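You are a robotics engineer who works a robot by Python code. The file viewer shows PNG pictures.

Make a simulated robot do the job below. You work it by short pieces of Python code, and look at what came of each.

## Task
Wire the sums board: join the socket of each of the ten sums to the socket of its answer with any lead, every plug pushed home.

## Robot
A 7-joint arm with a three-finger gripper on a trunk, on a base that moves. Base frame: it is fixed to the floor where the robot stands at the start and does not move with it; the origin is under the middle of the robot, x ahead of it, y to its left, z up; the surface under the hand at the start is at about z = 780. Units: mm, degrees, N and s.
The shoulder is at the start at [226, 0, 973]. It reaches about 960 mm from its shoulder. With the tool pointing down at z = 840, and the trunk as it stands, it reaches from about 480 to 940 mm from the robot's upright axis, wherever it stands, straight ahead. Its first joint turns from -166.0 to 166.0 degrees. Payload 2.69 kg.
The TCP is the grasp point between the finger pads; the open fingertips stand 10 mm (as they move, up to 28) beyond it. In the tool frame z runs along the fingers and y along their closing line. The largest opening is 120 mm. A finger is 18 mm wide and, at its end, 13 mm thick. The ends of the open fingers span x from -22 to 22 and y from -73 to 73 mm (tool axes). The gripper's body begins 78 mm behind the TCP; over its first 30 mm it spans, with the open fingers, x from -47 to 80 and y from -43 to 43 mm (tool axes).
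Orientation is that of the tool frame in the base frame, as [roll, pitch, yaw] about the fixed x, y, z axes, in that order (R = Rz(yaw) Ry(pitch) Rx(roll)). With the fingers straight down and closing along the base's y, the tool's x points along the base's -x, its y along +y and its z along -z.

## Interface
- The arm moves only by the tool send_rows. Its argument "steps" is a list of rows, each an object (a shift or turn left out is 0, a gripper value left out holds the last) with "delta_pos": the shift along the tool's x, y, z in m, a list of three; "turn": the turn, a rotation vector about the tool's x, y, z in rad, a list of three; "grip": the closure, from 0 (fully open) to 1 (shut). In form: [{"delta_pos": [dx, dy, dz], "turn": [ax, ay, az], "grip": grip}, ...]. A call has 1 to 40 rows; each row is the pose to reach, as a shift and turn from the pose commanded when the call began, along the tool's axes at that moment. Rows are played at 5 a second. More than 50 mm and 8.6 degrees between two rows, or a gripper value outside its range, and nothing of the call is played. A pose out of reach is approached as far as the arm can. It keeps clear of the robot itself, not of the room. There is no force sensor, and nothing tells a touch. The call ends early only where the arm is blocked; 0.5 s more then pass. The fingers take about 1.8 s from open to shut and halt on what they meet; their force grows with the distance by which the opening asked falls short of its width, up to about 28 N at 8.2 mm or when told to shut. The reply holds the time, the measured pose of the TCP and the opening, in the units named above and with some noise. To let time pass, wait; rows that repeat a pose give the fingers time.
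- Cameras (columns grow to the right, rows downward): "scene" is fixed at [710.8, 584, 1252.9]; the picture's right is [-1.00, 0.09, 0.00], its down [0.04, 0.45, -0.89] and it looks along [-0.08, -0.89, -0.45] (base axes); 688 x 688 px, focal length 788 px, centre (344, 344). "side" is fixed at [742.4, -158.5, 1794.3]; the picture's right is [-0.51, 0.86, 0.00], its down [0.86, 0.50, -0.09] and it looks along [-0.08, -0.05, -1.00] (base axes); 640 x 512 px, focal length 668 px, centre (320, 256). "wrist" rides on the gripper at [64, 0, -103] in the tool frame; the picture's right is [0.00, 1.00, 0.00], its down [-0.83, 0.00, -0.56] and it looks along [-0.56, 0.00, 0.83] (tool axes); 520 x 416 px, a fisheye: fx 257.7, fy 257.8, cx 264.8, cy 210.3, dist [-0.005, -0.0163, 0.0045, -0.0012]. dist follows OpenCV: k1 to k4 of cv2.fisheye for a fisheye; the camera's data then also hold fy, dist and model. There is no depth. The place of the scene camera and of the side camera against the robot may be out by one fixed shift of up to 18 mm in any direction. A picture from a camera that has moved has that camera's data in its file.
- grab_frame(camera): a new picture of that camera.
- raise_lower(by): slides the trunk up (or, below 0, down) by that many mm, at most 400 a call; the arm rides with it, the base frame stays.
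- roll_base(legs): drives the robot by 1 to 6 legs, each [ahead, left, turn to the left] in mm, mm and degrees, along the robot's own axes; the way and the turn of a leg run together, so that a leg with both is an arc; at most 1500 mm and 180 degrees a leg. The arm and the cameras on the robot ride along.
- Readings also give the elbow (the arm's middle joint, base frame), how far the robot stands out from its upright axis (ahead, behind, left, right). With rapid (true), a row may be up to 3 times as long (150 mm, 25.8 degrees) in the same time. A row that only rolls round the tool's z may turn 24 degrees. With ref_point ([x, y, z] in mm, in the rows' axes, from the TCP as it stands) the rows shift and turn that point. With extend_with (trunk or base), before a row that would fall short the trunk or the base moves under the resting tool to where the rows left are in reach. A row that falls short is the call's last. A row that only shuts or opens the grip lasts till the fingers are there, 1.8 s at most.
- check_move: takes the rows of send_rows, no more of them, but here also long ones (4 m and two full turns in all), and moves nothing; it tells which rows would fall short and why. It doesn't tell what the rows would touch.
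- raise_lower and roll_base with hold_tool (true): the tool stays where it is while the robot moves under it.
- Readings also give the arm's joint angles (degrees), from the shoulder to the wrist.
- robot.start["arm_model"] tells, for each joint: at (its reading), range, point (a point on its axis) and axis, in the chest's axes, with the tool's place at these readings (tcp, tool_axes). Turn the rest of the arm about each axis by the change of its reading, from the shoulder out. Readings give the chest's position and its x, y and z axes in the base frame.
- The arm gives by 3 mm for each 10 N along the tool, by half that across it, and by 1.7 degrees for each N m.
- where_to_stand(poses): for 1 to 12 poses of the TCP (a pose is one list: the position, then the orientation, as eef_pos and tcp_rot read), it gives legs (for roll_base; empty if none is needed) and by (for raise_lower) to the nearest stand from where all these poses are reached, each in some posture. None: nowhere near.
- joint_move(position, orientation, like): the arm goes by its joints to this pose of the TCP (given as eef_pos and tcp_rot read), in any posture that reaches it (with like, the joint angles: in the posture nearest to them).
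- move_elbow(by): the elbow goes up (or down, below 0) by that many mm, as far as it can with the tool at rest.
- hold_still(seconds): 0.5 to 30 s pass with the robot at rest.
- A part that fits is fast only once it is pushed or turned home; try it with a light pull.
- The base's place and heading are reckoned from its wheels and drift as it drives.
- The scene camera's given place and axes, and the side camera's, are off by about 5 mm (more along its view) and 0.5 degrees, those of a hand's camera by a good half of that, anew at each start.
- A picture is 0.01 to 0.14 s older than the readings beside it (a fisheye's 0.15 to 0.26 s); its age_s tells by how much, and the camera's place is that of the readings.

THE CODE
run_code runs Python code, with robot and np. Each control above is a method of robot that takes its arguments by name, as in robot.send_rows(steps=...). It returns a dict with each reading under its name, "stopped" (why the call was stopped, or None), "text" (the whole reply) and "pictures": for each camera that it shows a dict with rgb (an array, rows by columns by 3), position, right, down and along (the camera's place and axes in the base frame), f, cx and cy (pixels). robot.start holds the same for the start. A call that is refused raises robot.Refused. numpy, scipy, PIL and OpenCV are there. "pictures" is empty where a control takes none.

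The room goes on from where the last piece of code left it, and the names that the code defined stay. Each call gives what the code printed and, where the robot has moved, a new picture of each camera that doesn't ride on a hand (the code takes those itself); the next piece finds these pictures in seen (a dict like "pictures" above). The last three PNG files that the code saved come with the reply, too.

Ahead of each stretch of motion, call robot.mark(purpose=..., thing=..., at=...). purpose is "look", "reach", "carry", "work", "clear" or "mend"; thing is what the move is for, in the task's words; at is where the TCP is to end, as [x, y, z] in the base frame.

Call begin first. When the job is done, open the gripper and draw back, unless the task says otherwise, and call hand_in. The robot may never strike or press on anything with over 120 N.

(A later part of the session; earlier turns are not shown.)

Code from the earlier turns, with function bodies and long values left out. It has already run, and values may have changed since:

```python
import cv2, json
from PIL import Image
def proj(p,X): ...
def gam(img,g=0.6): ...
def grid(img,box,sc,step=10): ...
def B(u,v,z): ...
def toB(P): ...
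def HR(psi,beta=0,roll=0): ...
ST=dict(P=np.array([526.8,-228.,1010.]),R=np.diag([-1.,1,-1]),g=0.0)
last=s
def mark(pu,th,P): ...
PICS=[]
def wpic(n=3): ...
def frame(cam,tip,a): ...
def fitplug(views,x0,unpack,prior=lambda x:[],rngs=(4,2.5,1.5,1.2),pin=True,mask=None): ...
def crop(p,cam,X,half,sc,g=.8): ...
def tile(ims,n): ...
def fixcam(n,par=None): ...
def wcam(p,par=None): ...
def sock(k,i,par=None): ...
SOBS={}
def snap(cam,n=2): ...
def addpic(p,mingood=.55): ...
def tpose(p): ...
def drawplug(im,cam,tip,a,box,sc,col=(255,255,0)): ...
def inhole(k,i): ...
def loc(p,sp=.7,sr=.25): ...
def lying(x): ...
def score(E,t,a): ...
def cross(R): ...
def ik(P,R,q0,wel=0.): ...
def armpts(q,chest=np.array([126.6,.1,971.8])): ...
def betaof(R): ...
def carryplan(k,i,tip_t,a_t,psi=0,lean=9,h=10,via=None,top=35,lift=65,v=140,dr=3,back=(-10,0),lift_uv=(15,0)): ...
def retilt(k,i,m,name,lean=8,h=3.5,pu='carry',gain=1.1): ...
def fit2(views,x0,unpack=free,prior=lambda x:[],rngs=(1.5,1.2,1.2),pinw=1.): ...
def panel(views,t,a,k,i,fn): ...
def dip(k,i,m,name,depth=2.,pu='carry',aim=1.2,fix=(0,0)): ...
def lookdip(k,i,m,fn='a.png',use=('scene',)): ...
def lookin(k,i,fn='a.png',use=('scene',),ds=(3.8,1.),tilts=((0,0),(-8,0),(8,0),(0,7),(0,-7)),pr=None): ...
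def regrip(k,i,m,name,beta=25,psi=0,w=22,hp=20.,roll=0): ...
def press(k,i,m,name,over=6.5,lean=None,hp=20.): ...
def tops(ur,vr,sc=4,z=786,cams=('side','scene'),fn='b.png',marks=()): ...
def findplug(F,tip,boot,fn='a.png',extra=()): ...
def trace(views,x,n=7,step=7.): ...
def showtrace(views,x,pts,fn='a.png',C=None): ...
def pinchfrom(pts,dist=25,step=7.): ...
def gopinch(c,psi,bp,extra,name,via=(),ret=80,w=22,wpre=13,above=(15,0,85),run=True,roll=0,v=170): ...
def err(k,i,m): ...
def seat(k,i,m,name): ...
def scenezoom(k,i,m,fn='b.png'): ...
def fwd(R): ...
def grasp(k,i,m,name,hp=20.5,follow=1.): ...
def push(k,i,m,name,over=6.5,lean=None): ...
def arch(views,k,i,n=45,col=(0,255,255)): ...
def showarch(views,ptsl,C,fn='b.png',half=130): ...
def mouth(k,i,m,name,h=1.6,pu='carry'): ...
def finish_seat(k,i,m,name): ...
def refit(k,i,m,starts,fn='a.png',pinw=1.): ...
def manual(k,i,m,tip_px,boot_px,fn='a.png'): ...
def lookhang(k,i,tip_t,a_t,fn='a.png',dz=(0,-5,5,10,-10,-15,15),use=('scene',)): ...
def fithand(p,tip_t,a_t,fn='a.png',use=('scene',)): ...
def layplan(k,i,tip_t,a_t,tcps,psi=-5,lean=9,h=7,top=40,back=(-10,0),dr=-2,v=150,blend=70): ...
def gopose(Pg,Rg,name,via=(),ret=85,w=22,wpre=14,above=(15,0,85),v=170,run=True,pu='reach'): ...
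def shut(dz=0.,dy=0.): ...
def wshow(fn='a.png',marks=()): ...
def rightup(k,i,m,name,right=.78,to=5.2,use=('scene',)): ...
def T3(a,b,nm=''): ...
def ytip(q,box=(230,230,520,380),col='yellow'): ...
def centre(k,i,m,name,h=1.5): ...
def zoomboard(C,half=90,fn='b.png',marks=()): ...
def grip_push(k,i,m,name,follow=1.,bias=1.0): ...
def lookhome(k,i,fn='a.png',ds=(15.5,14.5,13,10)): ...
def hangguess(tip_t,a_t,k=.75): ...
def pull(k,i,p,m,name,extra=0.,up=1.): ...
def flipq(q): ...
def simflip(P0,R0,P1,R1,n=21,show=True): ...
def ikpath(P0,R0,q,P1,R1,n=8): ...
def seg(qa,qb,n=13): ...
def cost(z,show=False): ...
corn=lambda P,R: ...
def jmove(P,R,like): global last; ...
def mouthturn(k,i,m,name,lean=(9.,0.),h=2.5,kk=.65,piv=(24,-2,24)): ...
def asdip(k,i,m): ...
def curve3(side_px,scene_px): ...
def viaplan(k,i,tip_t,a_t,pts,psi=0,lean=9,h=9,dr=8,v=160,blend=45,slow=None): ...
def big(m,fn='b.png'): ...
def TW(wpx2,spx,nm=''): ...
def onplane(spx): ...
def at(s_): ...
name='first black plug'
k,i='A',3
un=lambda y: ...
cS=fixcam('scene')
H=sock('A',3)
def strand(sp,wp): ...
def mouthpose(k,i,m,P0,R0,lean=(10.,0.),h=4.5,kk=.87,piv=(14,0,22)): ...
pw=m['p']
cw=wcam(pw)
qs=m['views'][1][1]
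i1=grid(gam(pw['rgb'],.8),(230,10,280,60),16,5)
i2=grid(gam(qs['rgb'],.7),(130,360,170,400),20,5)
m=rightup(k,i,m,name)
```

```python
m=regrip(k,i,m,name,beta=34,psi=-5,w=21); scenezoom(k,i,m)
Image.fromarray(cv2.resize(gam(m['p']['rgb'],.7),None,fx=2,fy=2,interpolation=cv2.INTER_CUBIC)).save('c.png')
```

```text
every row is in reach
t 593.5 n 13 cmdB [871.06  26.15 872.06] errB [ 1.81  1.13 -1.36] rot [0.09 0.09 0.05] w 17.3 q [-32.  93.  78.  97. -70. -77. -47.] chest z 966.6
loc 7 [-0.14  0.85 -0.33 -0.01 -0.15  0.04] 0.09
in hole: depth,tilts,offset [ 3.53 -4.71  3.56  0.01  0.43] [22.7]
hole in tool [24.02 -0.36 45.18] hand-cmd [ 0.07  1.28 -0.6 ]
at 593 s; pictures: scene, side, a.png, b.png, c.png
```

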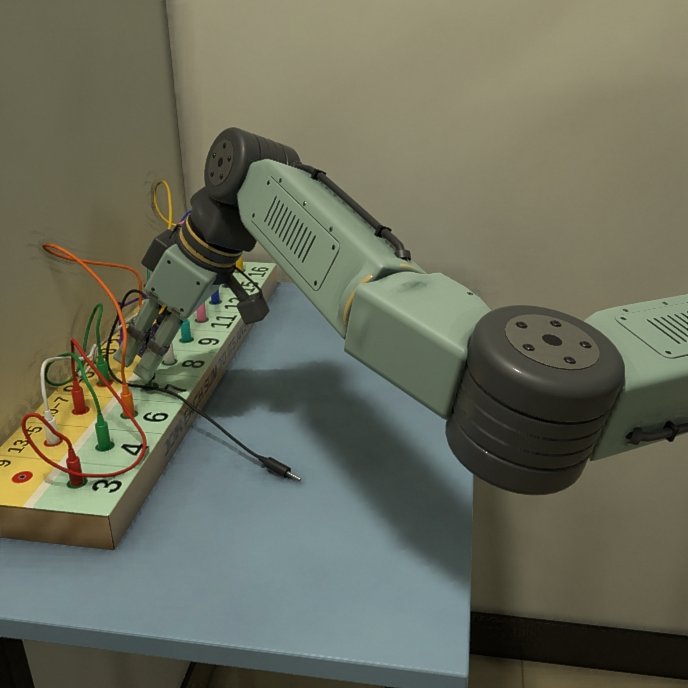

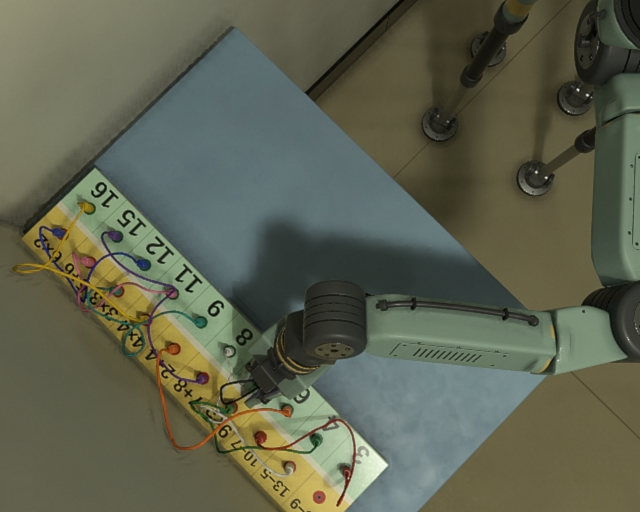

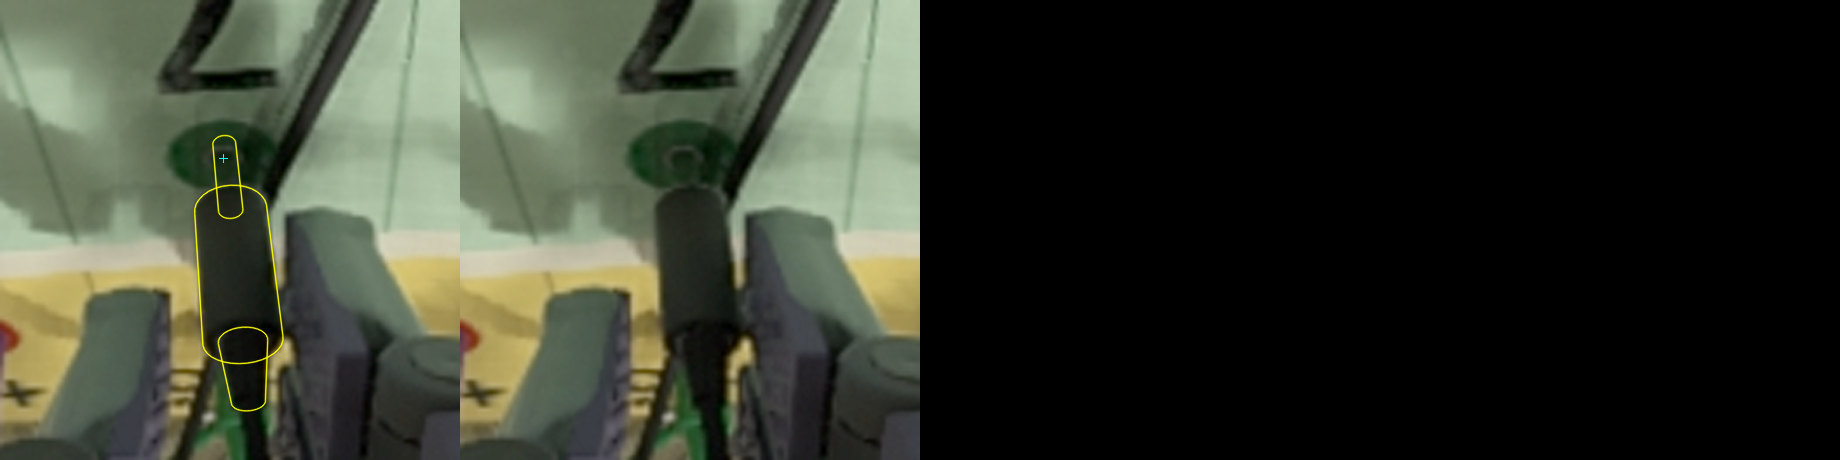

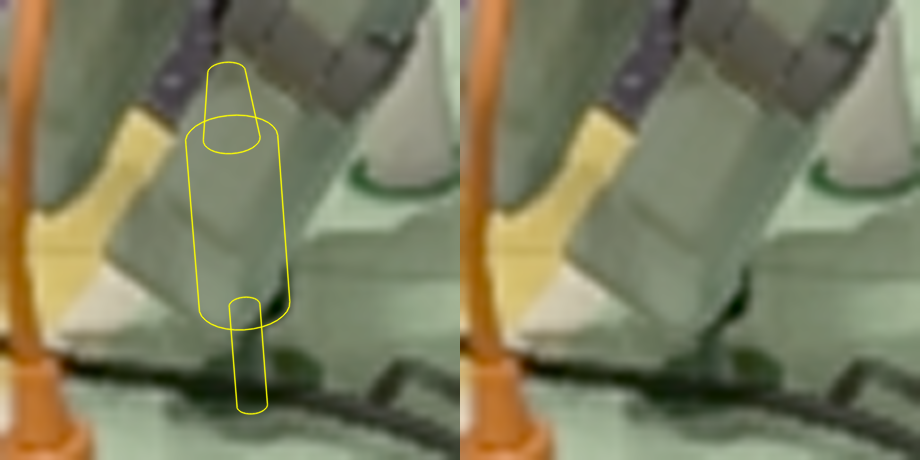

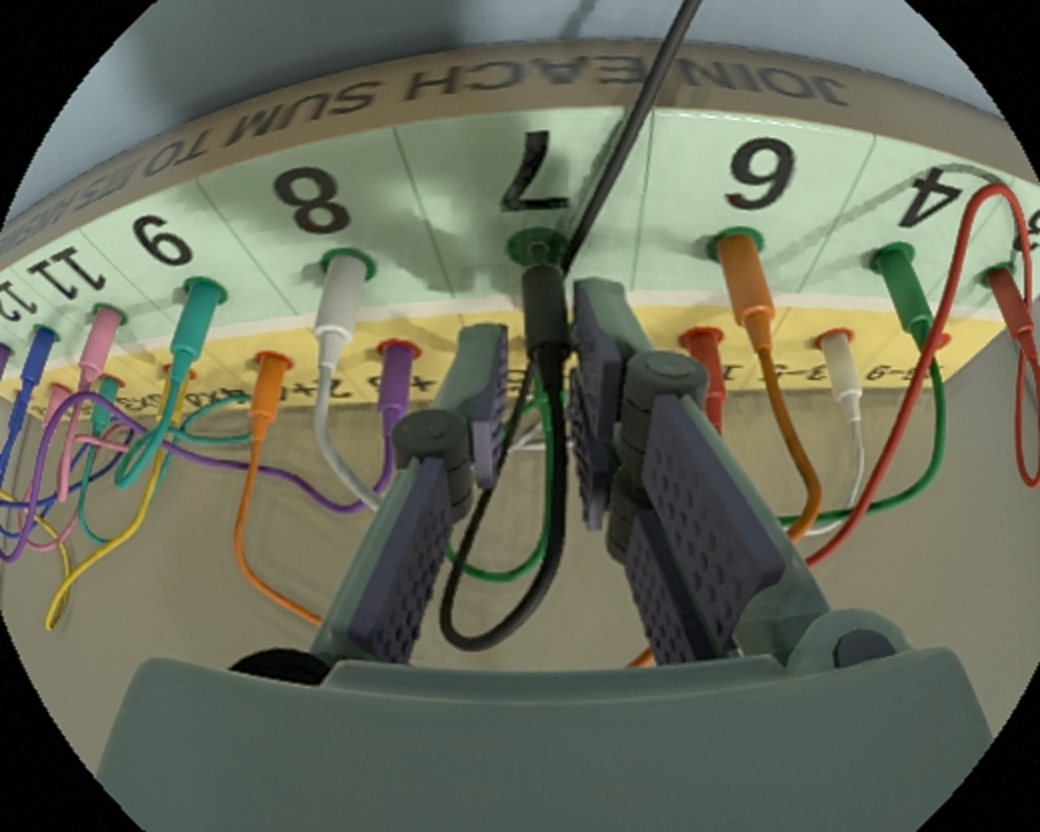

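```python
m,p,x=grip_push(k,i,m,name,bias=.5)
```

```text
shift [-2.69 -0.1   0.96]
t 594.7 n 4 cmdB [868.37  26.05 873.02] errB [-0.17  1.68 -0.92] rot [0.17 0.09 0.11] w 11.6 q [-32.  93.  78.  97. -70. -78. -47.] chest z 966.6
loc 8 [ 0.05  1.48 -0.36  0.   -0.09 -0.  ] 0.1
in hole: depth,tilts,offset [ 3.48 -7.25  1.03  0.08  0.37] [14.4]
hole in tool [21.76 -0.93 47.6 ] hand-cmd [-0.39  2.16 -0.82]
axis x at z=26,19 and body top 10.8 7.3 [ 4.8 -0.2 14.1]
lean -7.3106985033053276 side 0.38722737984322875
lean -6.8 gap 11.7
t 596.4 n 8 cmdB [876.14  24.93 855.43] errB [-1.11  1.98  3.77] rot [ 0.35 -0.04  0.28] w 11.6 q [-28.  94.  79.  90. -76. -81. -43.] chest z 965.4
loc 4 [-0.54  1.99  3.76  0.06 -0.13 -0.08] 0.03
hand vs cmd [-1.63  2.56  6.76] hole in tool [17.24 -0.88 37.92]
GAP 1.34 [-0.13  0.74] 10.2
at 596 s; pictures: scene, side, a.png
```

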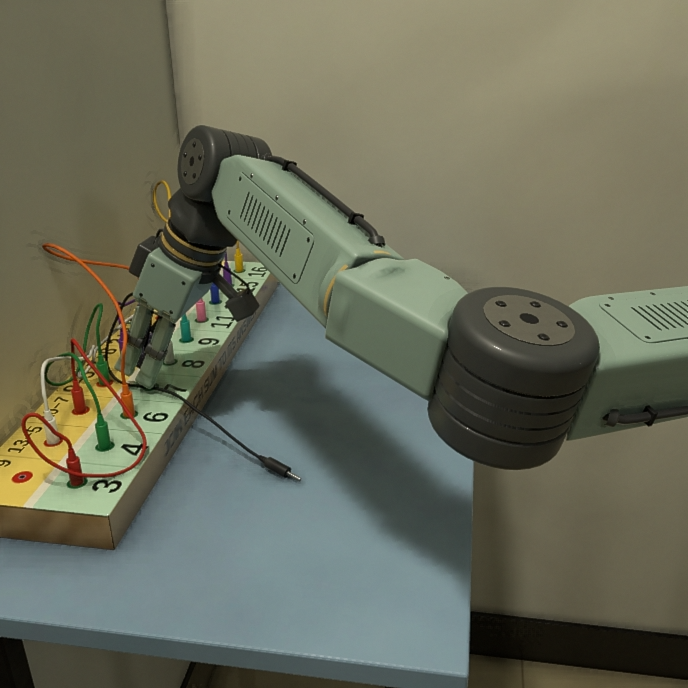

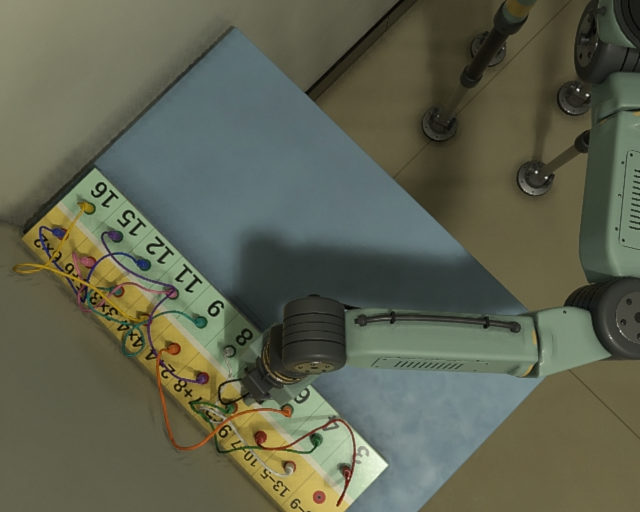

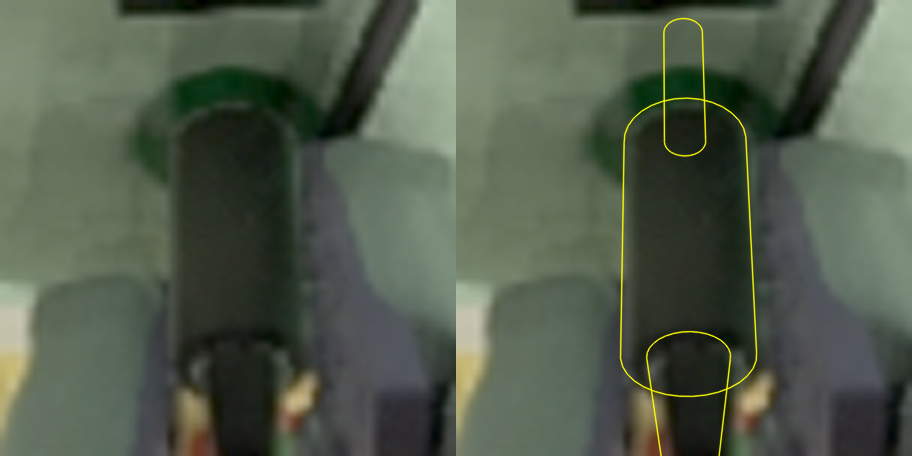

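```python
p,x=pull(k,i,p,m,name,extra=2.2,up=1.5)
```

```text
t 597.5 n 5 cmdB [874.56  25.35 863.73] errB [ 0.56  1.58 -4.83] rot [ 0.35 -0.04  0.18] w 11.6 q [-28.  94.  79.  90. -76. -81. -43.] chest z 965.9
loc 7 [-0.01  1.62 -0.47  0.09 -0.11 -0.03] 0.09
hand vs cmd [ 0.11  2.05 -3.19] hole in tool [16.6  -0.8  36.41]
GAP -0.21 [-0.03  0.6 ] 9.0
at 598 s; pictures: scene, side, a.png
```

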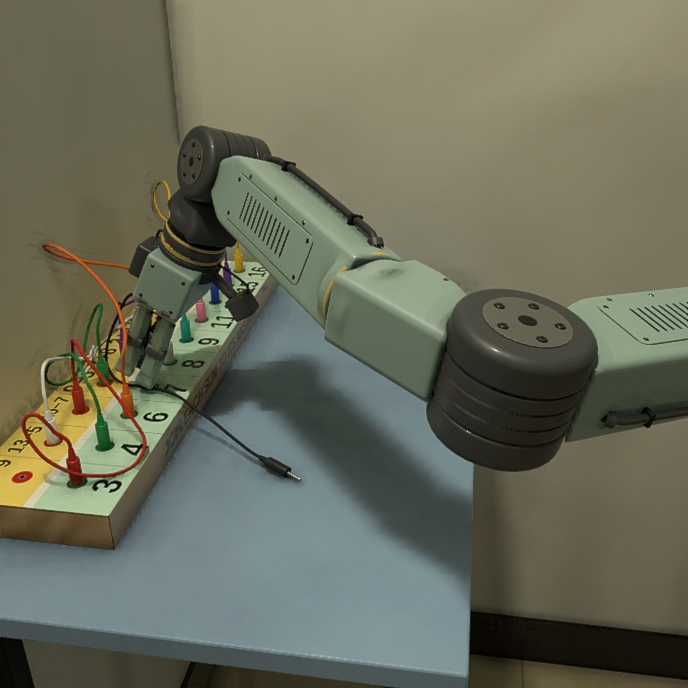

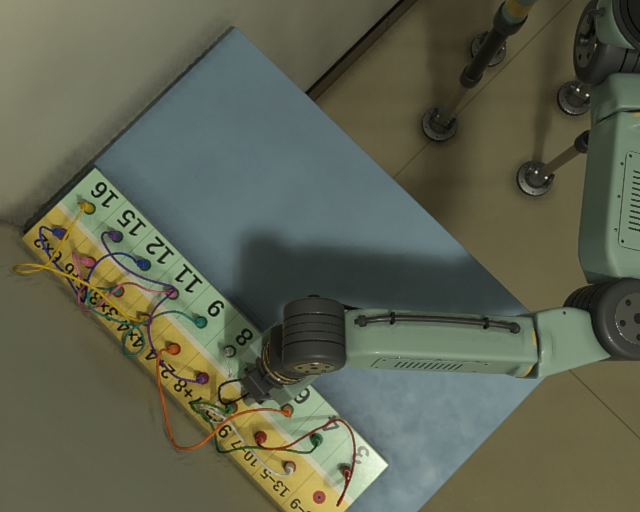

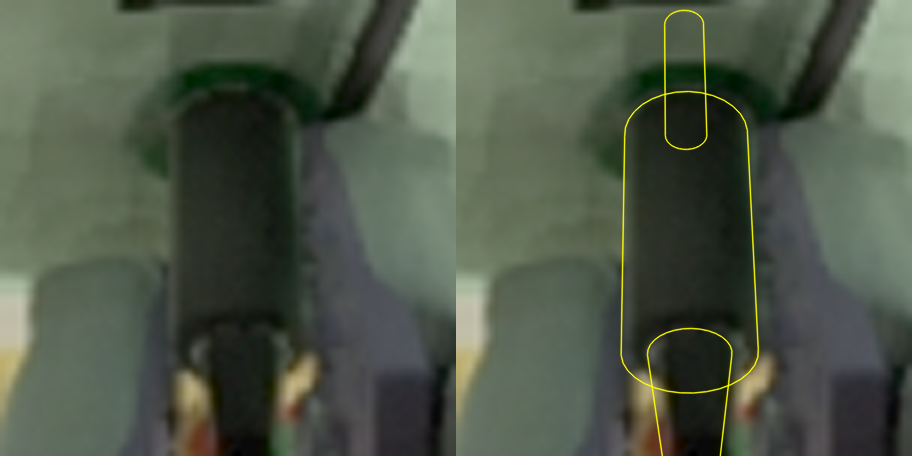

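```python
ids=[(j,round(betaof(q['tp'][1])),toB(q['tp'][0]).round().tolist(),len(SOBS.get(j,{}))) for j,q in enumerate(PICS) if 'tp' in q and j>len(PICS)-16]
print(ids)
def sheet(pq,keys,fn='a.png',cam=None,ncol=6,ov=True,half=24):
    cam=cam or wcam(pq); ims=[]
    for kk in keys:
        t,a=inhole(*kk)([15.6,0,0,0,0]); C=sock(*kk)+[0,0,14]
        px=np.linalg.norm(proj(cam,C+frame(cam,t,a)[0])-proj(cam,C)); h=max(8,int(half*px)); s2=150/h
        im,box=crop(pq,cam,C,h,s2,.7); im2=im.copy(); drawplug(im2,cam,t,a,box,s2)
        cv2.putText(im,'%s%d'%kk,(5,20),0,.6,(255,255,255),2); ims.append(np.vstack([cv2.resize(im,(300,300)),cv2.resize(im2,(300,300))]))
    Image.fromarray(tile(ims,ncol)).save(fn)
j=[j for j,b,P_,n in ids if b>70 and n>=5][0]
sheet(PICS[j],[('S',5),('S',4),('A',4),('A',5),('A',2),('S',2)])
```

```text
[(234, 31, [927.0, -91.0, 859.0], 1), (235, 31, [927.0, -91.0, 861.0], 1), (236, 30, [927.0, -91.0, 862.0], 1), (237, 6, [641.0, 109.0, 816.0], 0), (238, 5, [639.0, 107.0, 809.0], 0), (239, 72, [869.0, 27.0, 911.0], 5), (240, 72, [870.0, 58.0, 902.0], 6), (241, 78, [866.0, 27.0, 907.0], 2), (242, 78, [868.0, 26.0, 902.0], 2), (243, 78, [868.0, 27.0, 898.0], 2), (244, 78, [861.0, 27.0, 896.0], 2), (245, 34, [871.0, 27.0, 872.0], 7), (246, 34, [868.0, 27.0, 873.0], 8), (247, 27, [876.0, 26.0, 858.0], 4), (248, 27, [875.0, 26.0, 861.0], 7)]
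at 598 s; pictures: a.png
```

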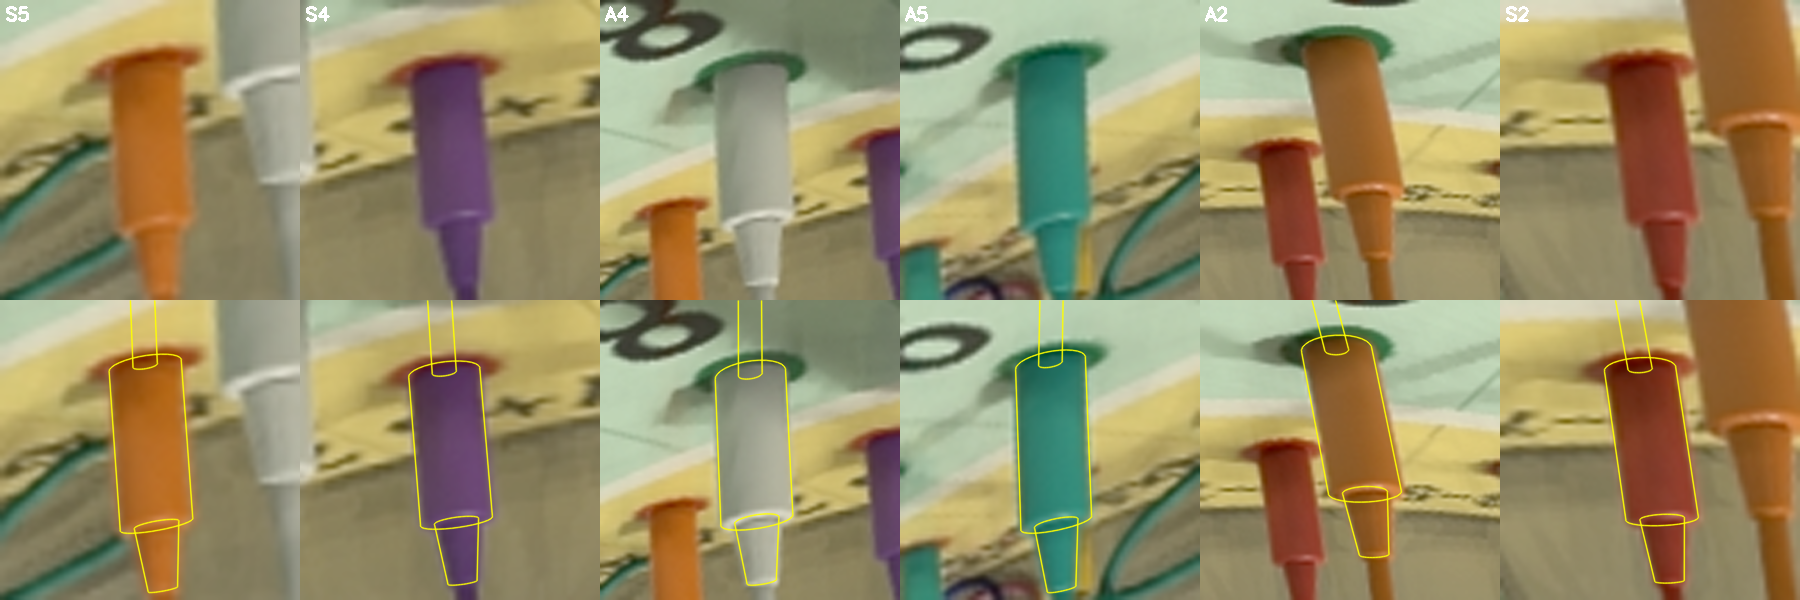

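```python
F=tops((660,860),(10,170),sc=4,fn='c.png',z=786)
Fs={'scene':F['scene']}
x,views=findplug(Fs,(690,122),(736,95))
views=views+[(wcam(PICS[248]),PICS[248])] if False else views
pts=trace(views,x,7); showtrace(views,x,pts); print(pinchfrom(pts))
zoomboard(B(900,150,870),120,'b.png')
```

```text
plug [688.88 121.54 785.33 -27.81   5.29] 0.04 [28.4]
[[733.8, 97.8, 8.9], [740.0, 94.6, 9.6], [746.0, 91.4, 10.9], [752.0, 87.9, 11.9], [757.8, 84.4, 13.6], [763.7, 80.9, 15.2], [769.5, 77.4, 16.9], [775.3, 74.0, 18.9]]
(array([755.33,  85.87, 793.96]), np.float64(-30.36209859742629), np.float64(11.978938843629926))
at 598 s; pictures: c.png, a.png, b.png
```

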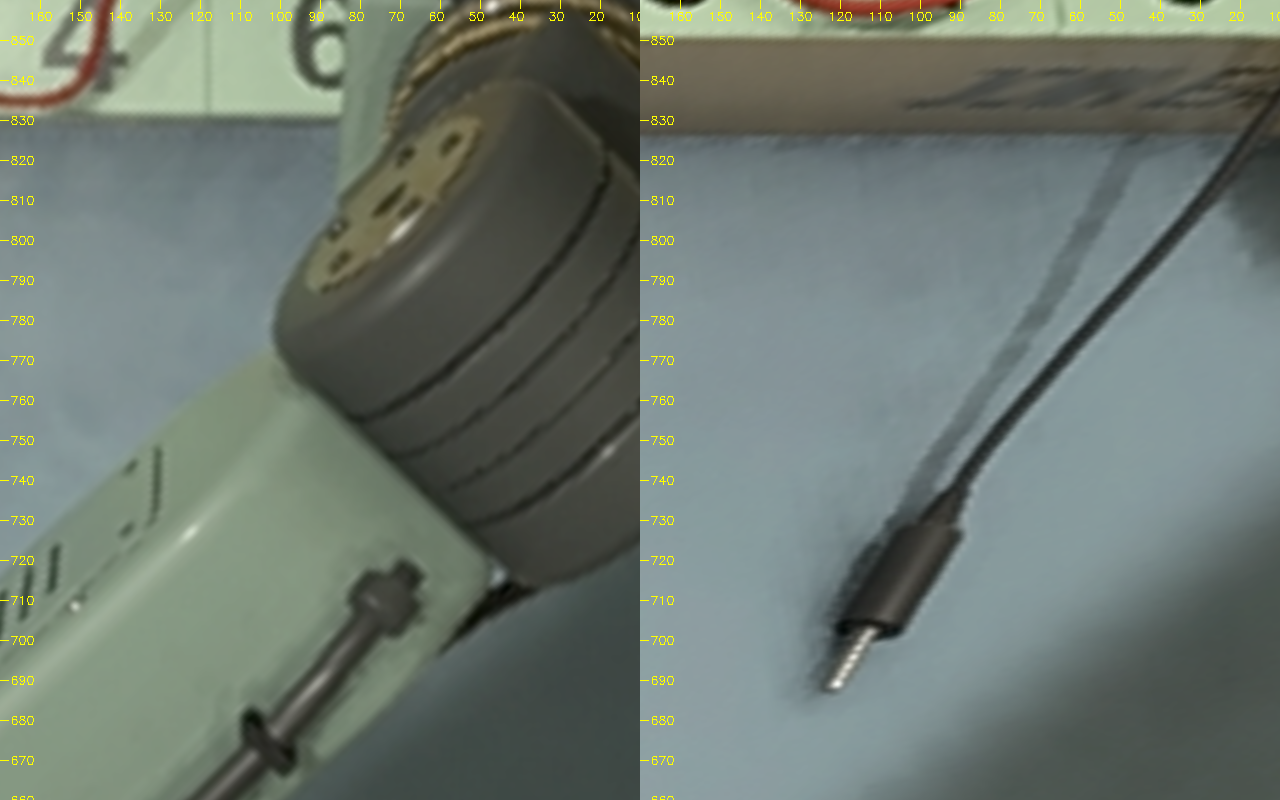

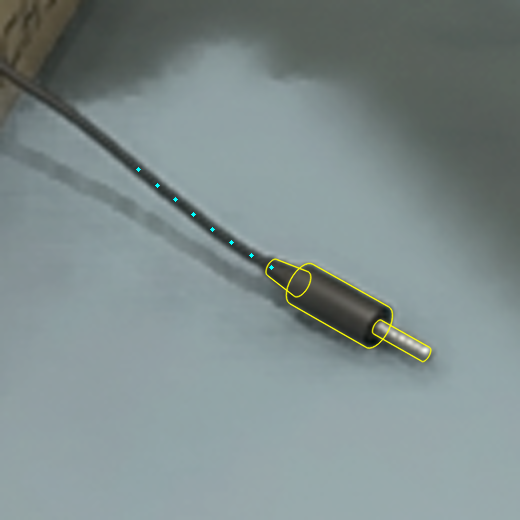

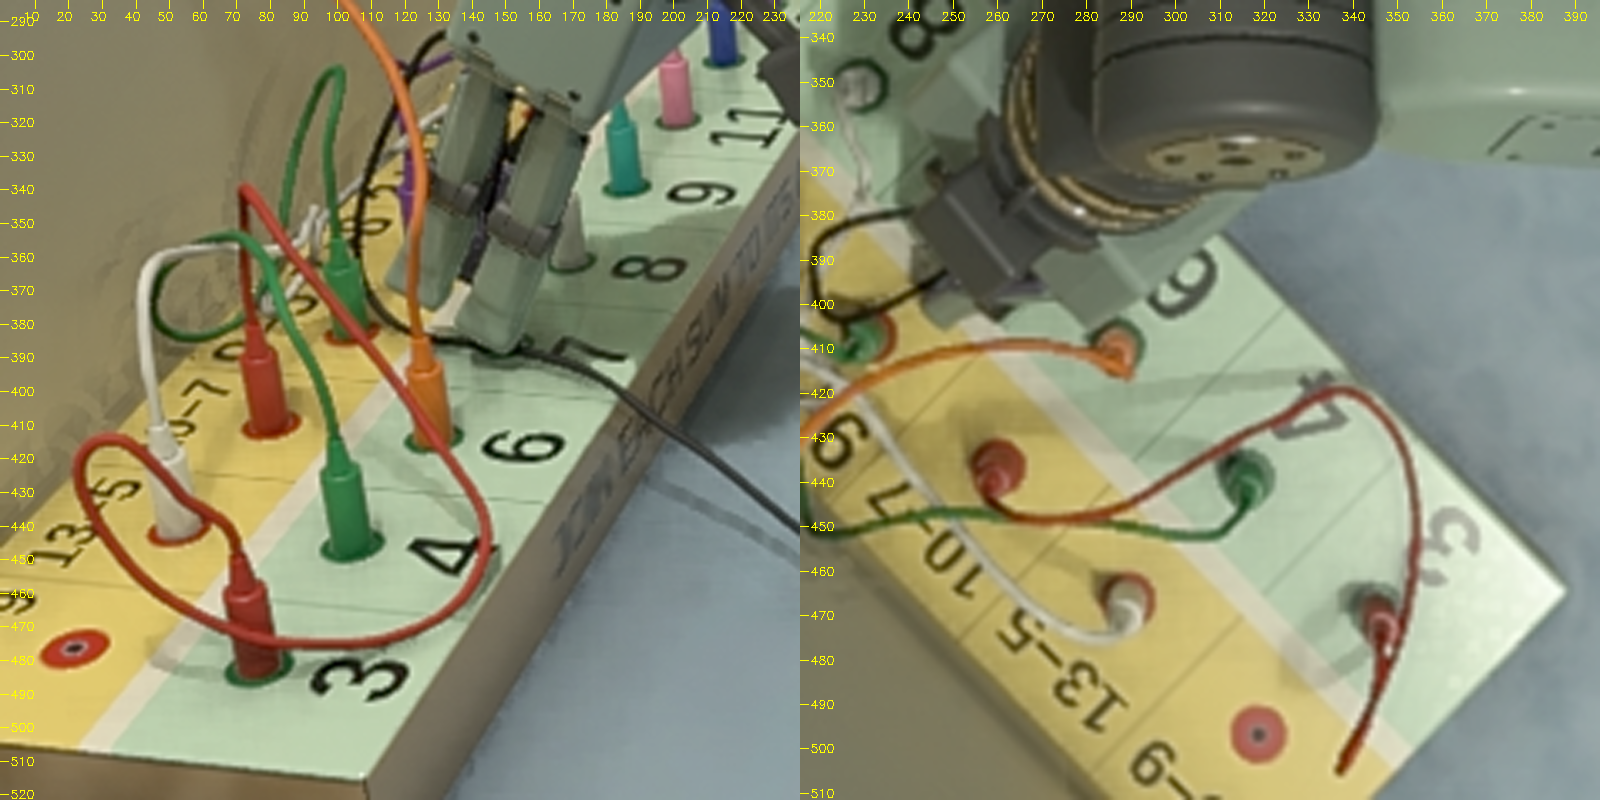

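```python
name='second black plug'; k,i='S',0
c=np.array([756.,87.,796.]); psi=-27
Rg=HR(psi,-5); Pg=B(*c)-Rg@[0,0,16.5]+B(0,-1,0)
ok=gopose(Pg,Rg,name,via=[],ret=75,wpre=17,above=(8,-4,75),run=True)
p=wshow(marks=pts); addpic(p); loc(p,2.5,.4); Pm,Rm=tpose(p)
views=[(wcam(p),p),(fixcam('scene'),snap('scene',4))]
x,E,er=fitplug(views,x,lying,rngs=(3,2,1.2)); print(x,score(E,*lying(x)))
pts=trace(views,x,5); showtrace(views,x,pts,fn='b.png'); print(((pts-Pm)@Rm).round(1))
```

```text
16 every row is in reach
clearance {'side': (383, 'hand'), 'back': (73, 'hand'), 'table': (4, 'hand')} q end [ -32.   93.   82.   89.  -94. -103.  -16.] ik err 0.0
t 601.5 n 16 cmdB [757.28  85.35 812.44] errB [1.03 1.86 0.16] rot [-0.27 -0.31  0.01] w 17.7 q [ -33.   99.   87.   89. -100.  -97.  -15.] chest z 967.3
loc 1 [ 0.28  0.33  0.82  0.02 -0.07  0.02] 0.0
[688.31 120.33 784.82 -24.6    6.96] [26.6, 26.9]
[[734.3, 99.3, 9.9], [740.5, 96.4, 11.8], [746.2, 92.7, 12.9], [749.8, 88.2, 16.9], [752.5, 82.6, 20.3], [756.5, 78.8, 24.6]]
[[24.4  0.6 24.8]
 [17.9  0.9 22.4]
 [11.1  0.1 20.7]
 [ 6.3 -2.3 16.2]
 [ 1.7 -6.  12.5]
 [-3.2 -7.6  7.8]]
at 602 s; pictures: scene, side, a.png, b.png
```

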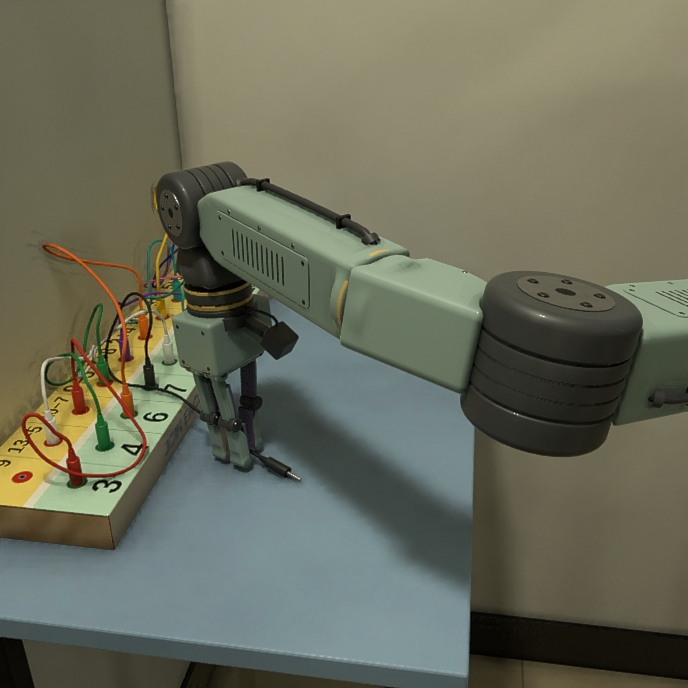

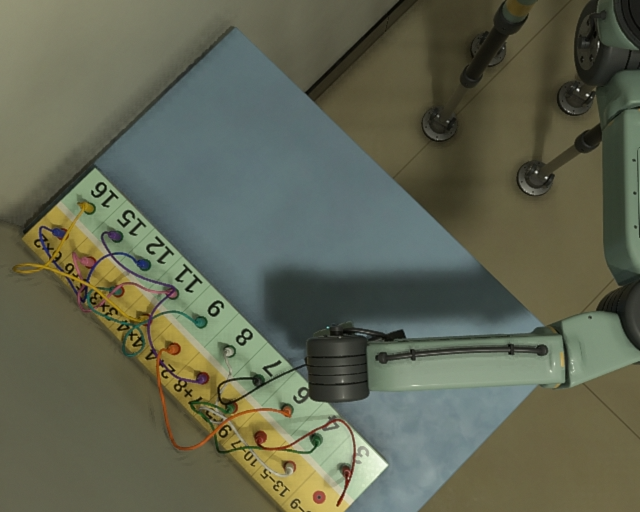

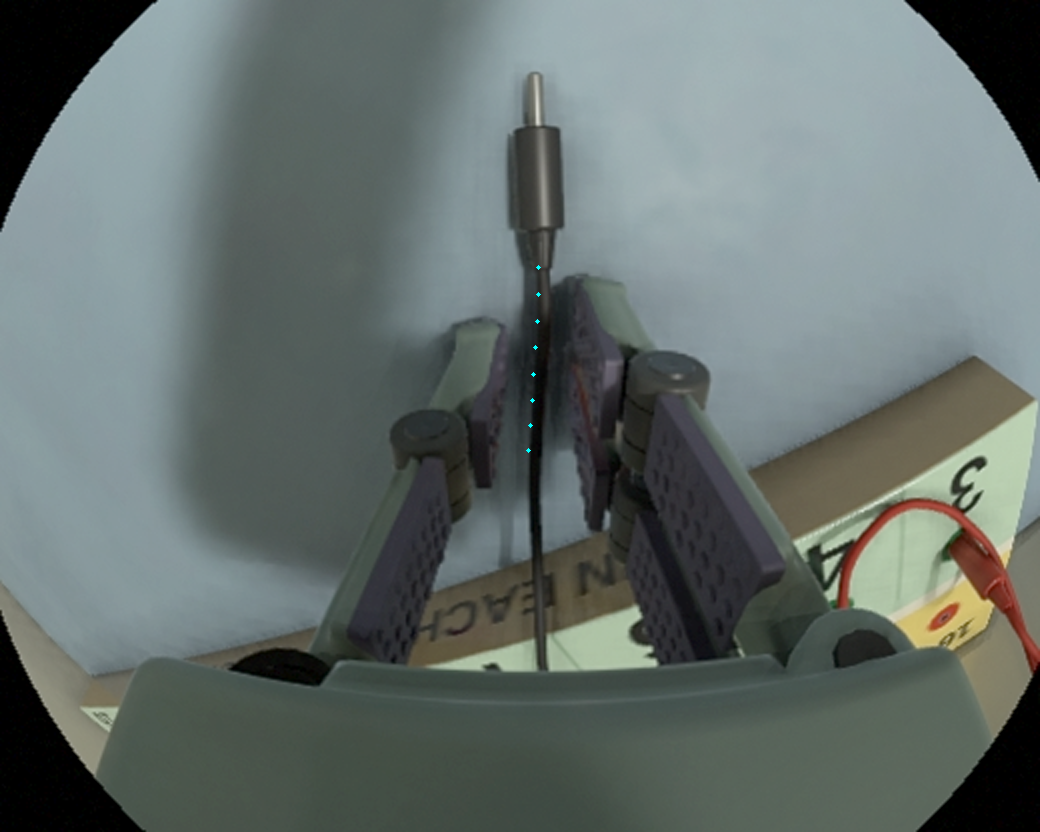

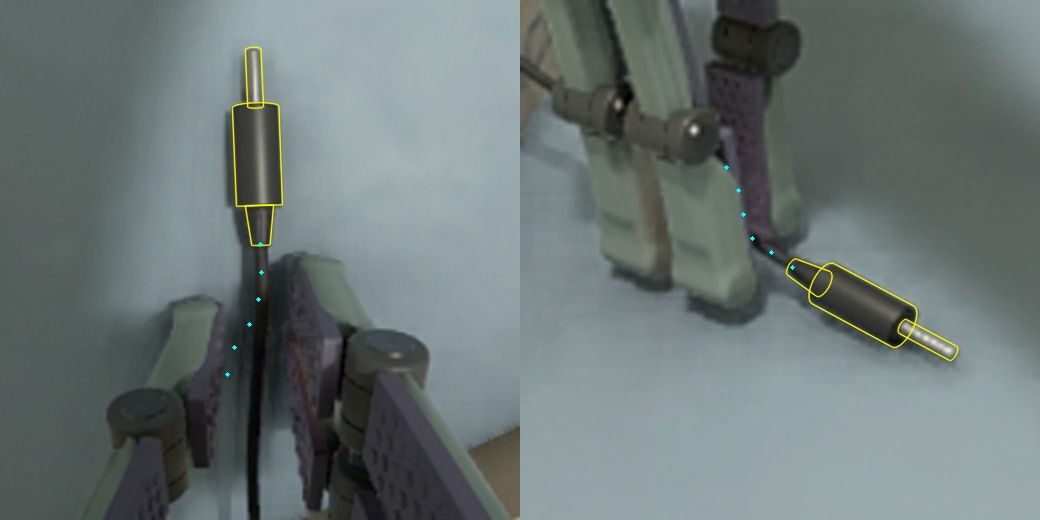

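```python
mark('reach',name,ST['P']+[0,0,-1]); shut(-1.,0.)
p=wpic(2); addpic(p); loc(p,2.5,.4); Pm,Rm=tpose(p); t0,a0=lying(x); tip_t,a_t=fithand(p,(t0-Pm)@Rm,a0@Rm); tg,ag=hangguess(tip_t,a_t,.8); print(tip_t,a_t,tg,ag)
zoomboard(B(900,110,880),150,'b.png')
```

```text
t 603.0 n 4 cmdB [757.28  85.35 811.44] errB [0.24 1.35 0.56] rot [ 0.18 -0.09 -0.12] w 1.8 q [ -33.   99.   88.   89. -100.  -97.  -16.] chest z 967.3
loc 1 [ 0.36  0.87  1.32  0.03 -0.1   0.06] 0.0
wrist [73.59 -5.94 35.61  0.07 -0.29] 31.1
stereo [74.02 -5.9  35.52  0.07 -0.23] [34.3, 37.3]
[74.02 -5.9  35.52] [-0.97  0.07 -0.23] [74.02 -9.4  35.52] [-0.97  0.12 -0.22]
at 603 s; pictures: scene, side, a.png, b.png
```

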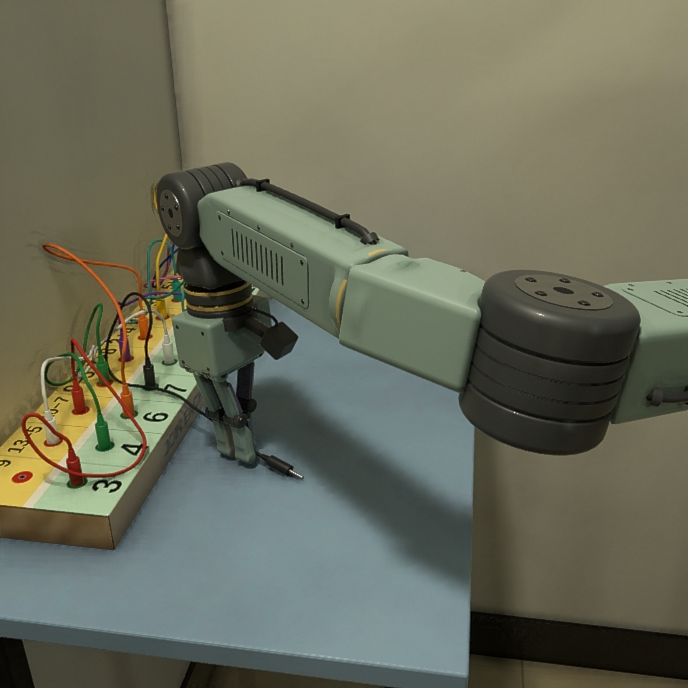

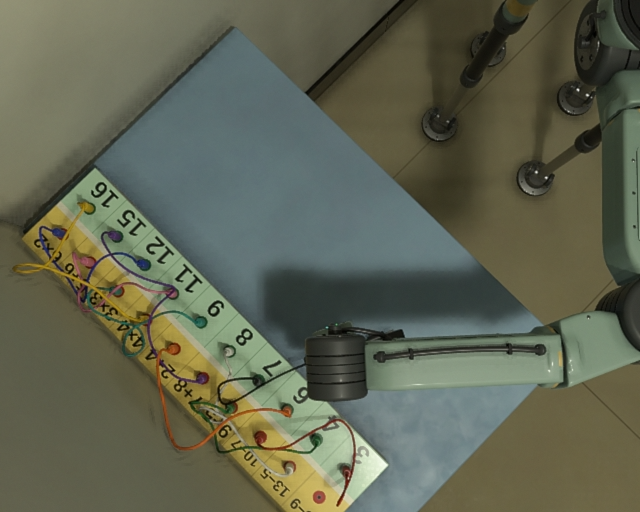

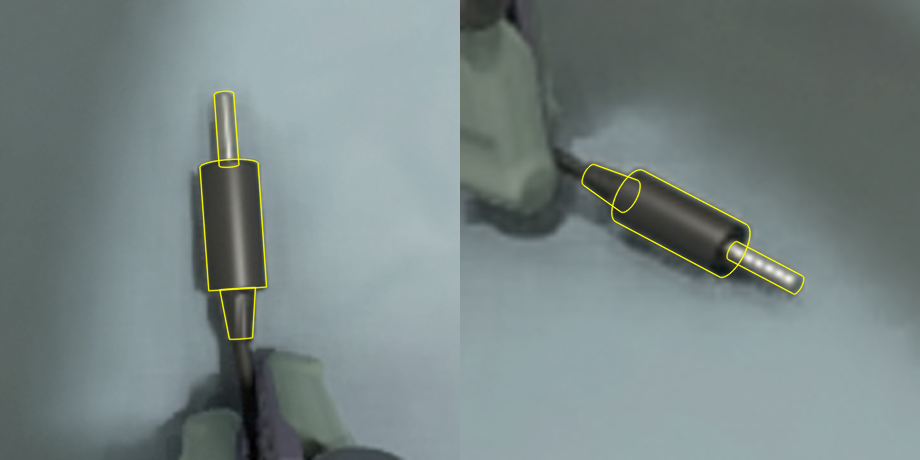

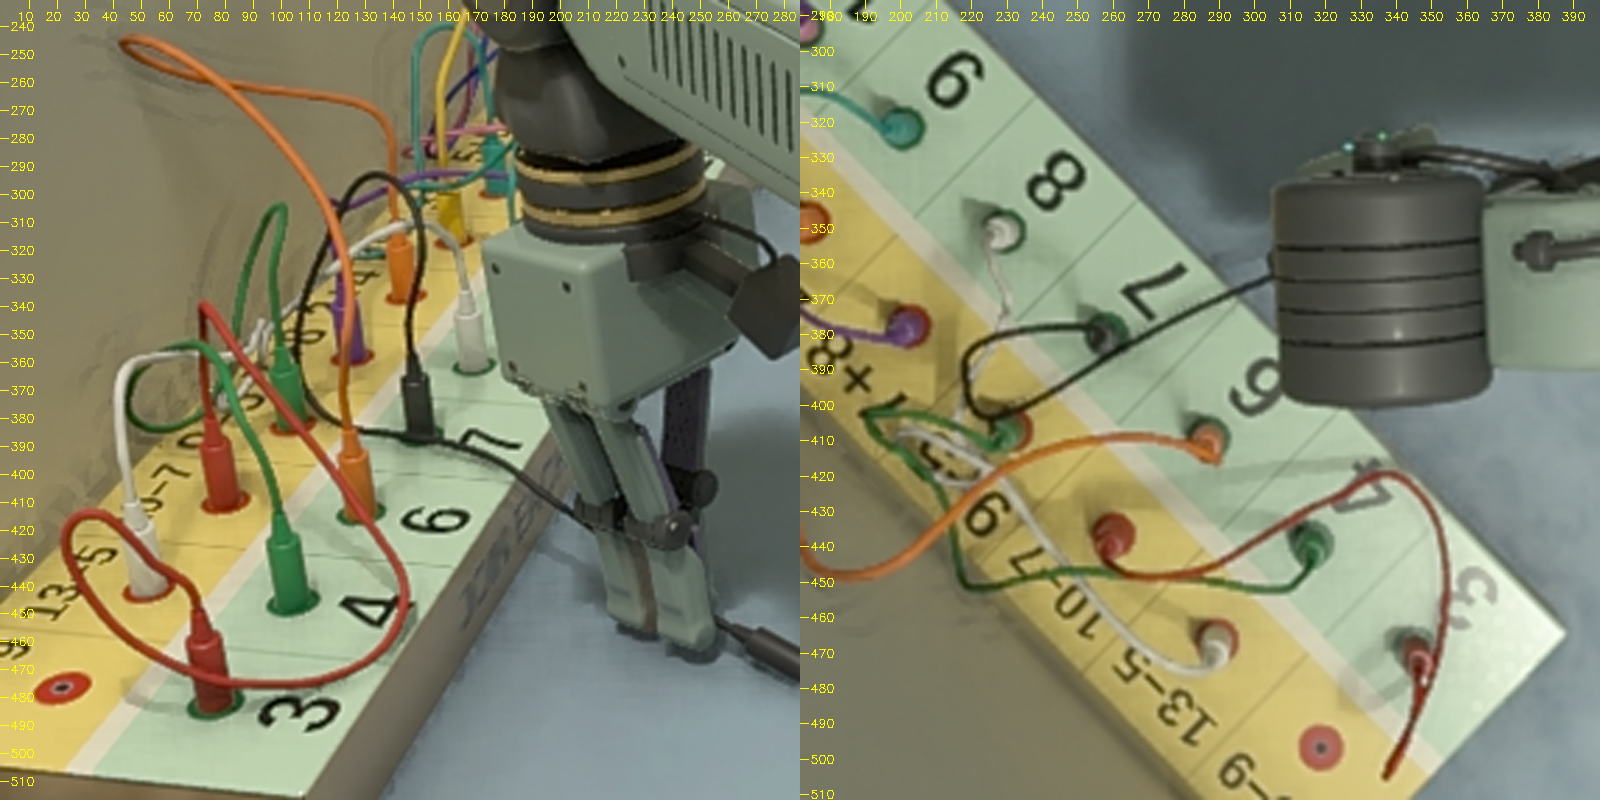

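```python
red_sc=[(71,450),(66,440),(55,433),(47,423),(38,415),(29,415),(23,423),(24,437),(32,452),(46,465),(64,473),(90,476),(115,474),(133,466),(143,451),(142,435),(133,417),(120,400),(105,382),(90,361),(78,343),(72,339)]
print(toB(sock('S',0)))
_=curve3([(345,482),(341,494),(337,505),(345,488),(351,470),(354,450),(352,433),(345,422),(335,419),(320,426),(305,437),(290,445),(275,448)],red_sc)
gr_sc=[(99,415),(95,400),(87,382),(80,365),(72,354),(62,354),(50,362),(46,373)]
_=curve3([(314,448),(308,452),(295,451),(280,449),(260,447),(240,449)],gr_sc)
for psi_ in (15,25):
    ps,tip2,a2=carryplan(k,i,tg,ag,psi_,top=100,lean=10,h=10,dr=9,via=[(760,120,935),(870,175,965)],lift=75,lift_uv=(10,-3),back=(0,0),v=160)
    q=np.array(last['joint angles'],float)
    for P,R,g in ps: q,e=ik(P,R,q)
    q,e=ik(ps[-1][0]-[0,0,16],ps[-1][1],q)
    for kk,X in armpts(q).items():
        b=toB(X); over=(b[:,0]>510)&(b[:,1]<335); print(kk,(b[over,2].min()-781).round() if over.any() else None, b.mean(0).round())
```

```text
[930.02 203.17 820.58]
(345, 482) [882. 205.  50.] 0.1
(341, 494) [894. 209.  70.] 0.0
(337, 505) [908. 215.  68.] 0.1
(345, 488) [886. 209.  60.] 0.1
(351, 470) [856. 186. 125.] 0.2
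(354, 450) [848. 193.   4.] 0.1
(352, 433) [834. 174.   2.] 0.0
(345, 422) [830. 156.   7.] 0.7
(335, 419) [838. 144.  -3.] 0.0
(320, 426) [855. 131.  38.] 0.0
(305, 437) [877. 124.  62.] 0.0
(290, 445) [895. 115.  82.] 0.2
(275, 448) [910. 103.  90.] 0.0
(314, 448) [879. 144.  55.] 0.1
(308, 452) [886. 140.  71.] 0.2
(295, 451) [897. 126.  75.] 0.1
(280, 449) [909. 111.  74.] 0.1
(260, 447) [927.  90.  69.] 0.1
(240, 449) [950.  74.  56.] 0.1
beta 58 rows 20 every row is in reach
clearance {'side': (424, 'wrist'), 'back': (12, 'hand'), 'table': (15, 'hand')} q end [-44.  97.  87.  97. -45. -63. -60.] ik err 0.0
wrist 191.0 [ 739.  143. 1023.]
elbow None [ 438.  342. 1015.]
fore 190.0 [ 584.  246. 1019.]
hand 83.0 [860. 182. 937.]
beta 58 rows 20 every row is in reach
clearance {'side': (424, 'wrist'), 'back': (9, 'hand'), 'table': (16, 'hand')} q end [-39. 102.  91.  95. -45. -70. -72.] ik err 0.0
wrist 192.0 [ 753.  110. 1023.]
elbow 214.0 [ 458.  320. 1041.]
fore 202.0 [ 601.  218. 1033.]
hand 83.0 [865. 170. 937.]
at 603 s; pictures: scene, side
```

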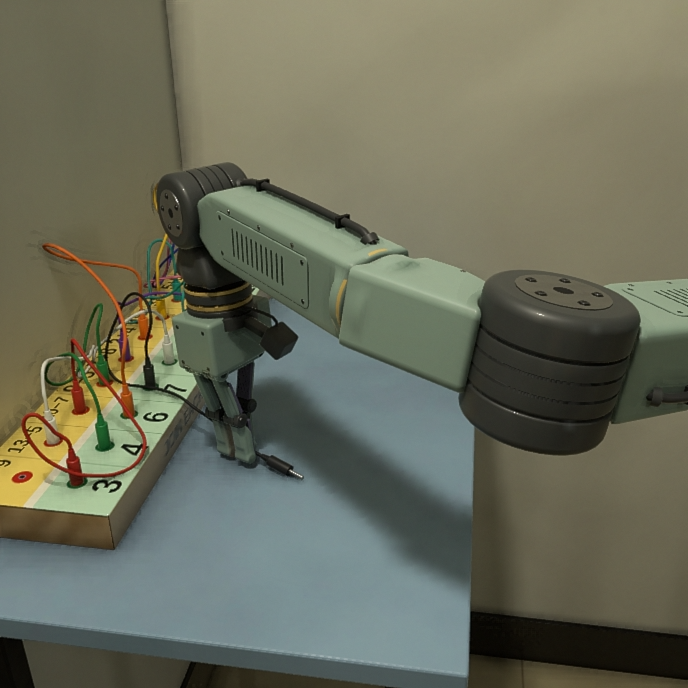

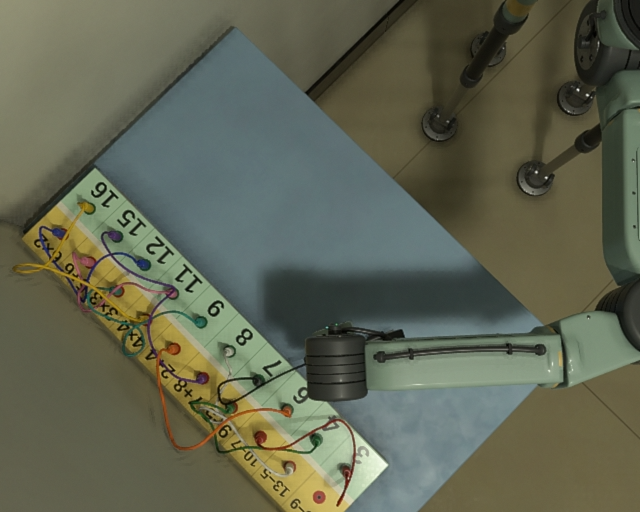

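```python
ps,tip2,a2=carryplan(k,i,tg,ag,32,top=100,lean=10,h=10,dr=9,via=[(760,120,935),(865,172,960)],lift=75,lift_uv=(10,-3),back=(-2,0),v=160)
for P,R,g in ps[::2]: print(toB(P).round(),toB(P+R@tip2).round(),round(betaof(R)), 980-max(toB(P+R@np.array(z))[0] for z in [(-22,15,24),(22,15,24),(-9,-15,24),(-47,43,-78),(-47,-43,-78),(-70,20,-110),(-70,-20,-110)]).round())
```

```text
beta 58 rows 21 every row is in reach
clearance {'side': (424, 'wrist'), 'back': (8, 'hand'), 'table': (4, 'hand')} q end [-35. 105.  94.  92. -46. -75. -78.] ik err 0.0
[757.  85. 813.] [687. 111. 775.] 5 143.0
[760.  86. 846.] [691. 110. 805.] 3 144.0
[772.  92. 908.] [706. 110. 858.] 6 144.0
[795. 104. 962.] [736. 115. 902.] 15 141.0
[ 821.  121. 1004.] [772. 127. 935.] 25 129.0
[ 854.  146. 1025.] [817. 148. 949.] 34 97.0
[ 886.  171. 1035.] [863. 171. 953.] 44 67.0
[ 914.  192. 1018.] [905. 192. 934.] 53 38.0
[928. 202. 975.] [928. 203. 891.] 58 23.0
[930. 202. 926.] [930. 203. 842.] 58 21.0
[930. 202. 915.] [930. 203. 831.] 58 21.0
at 603 s; pictures: scene, side
```

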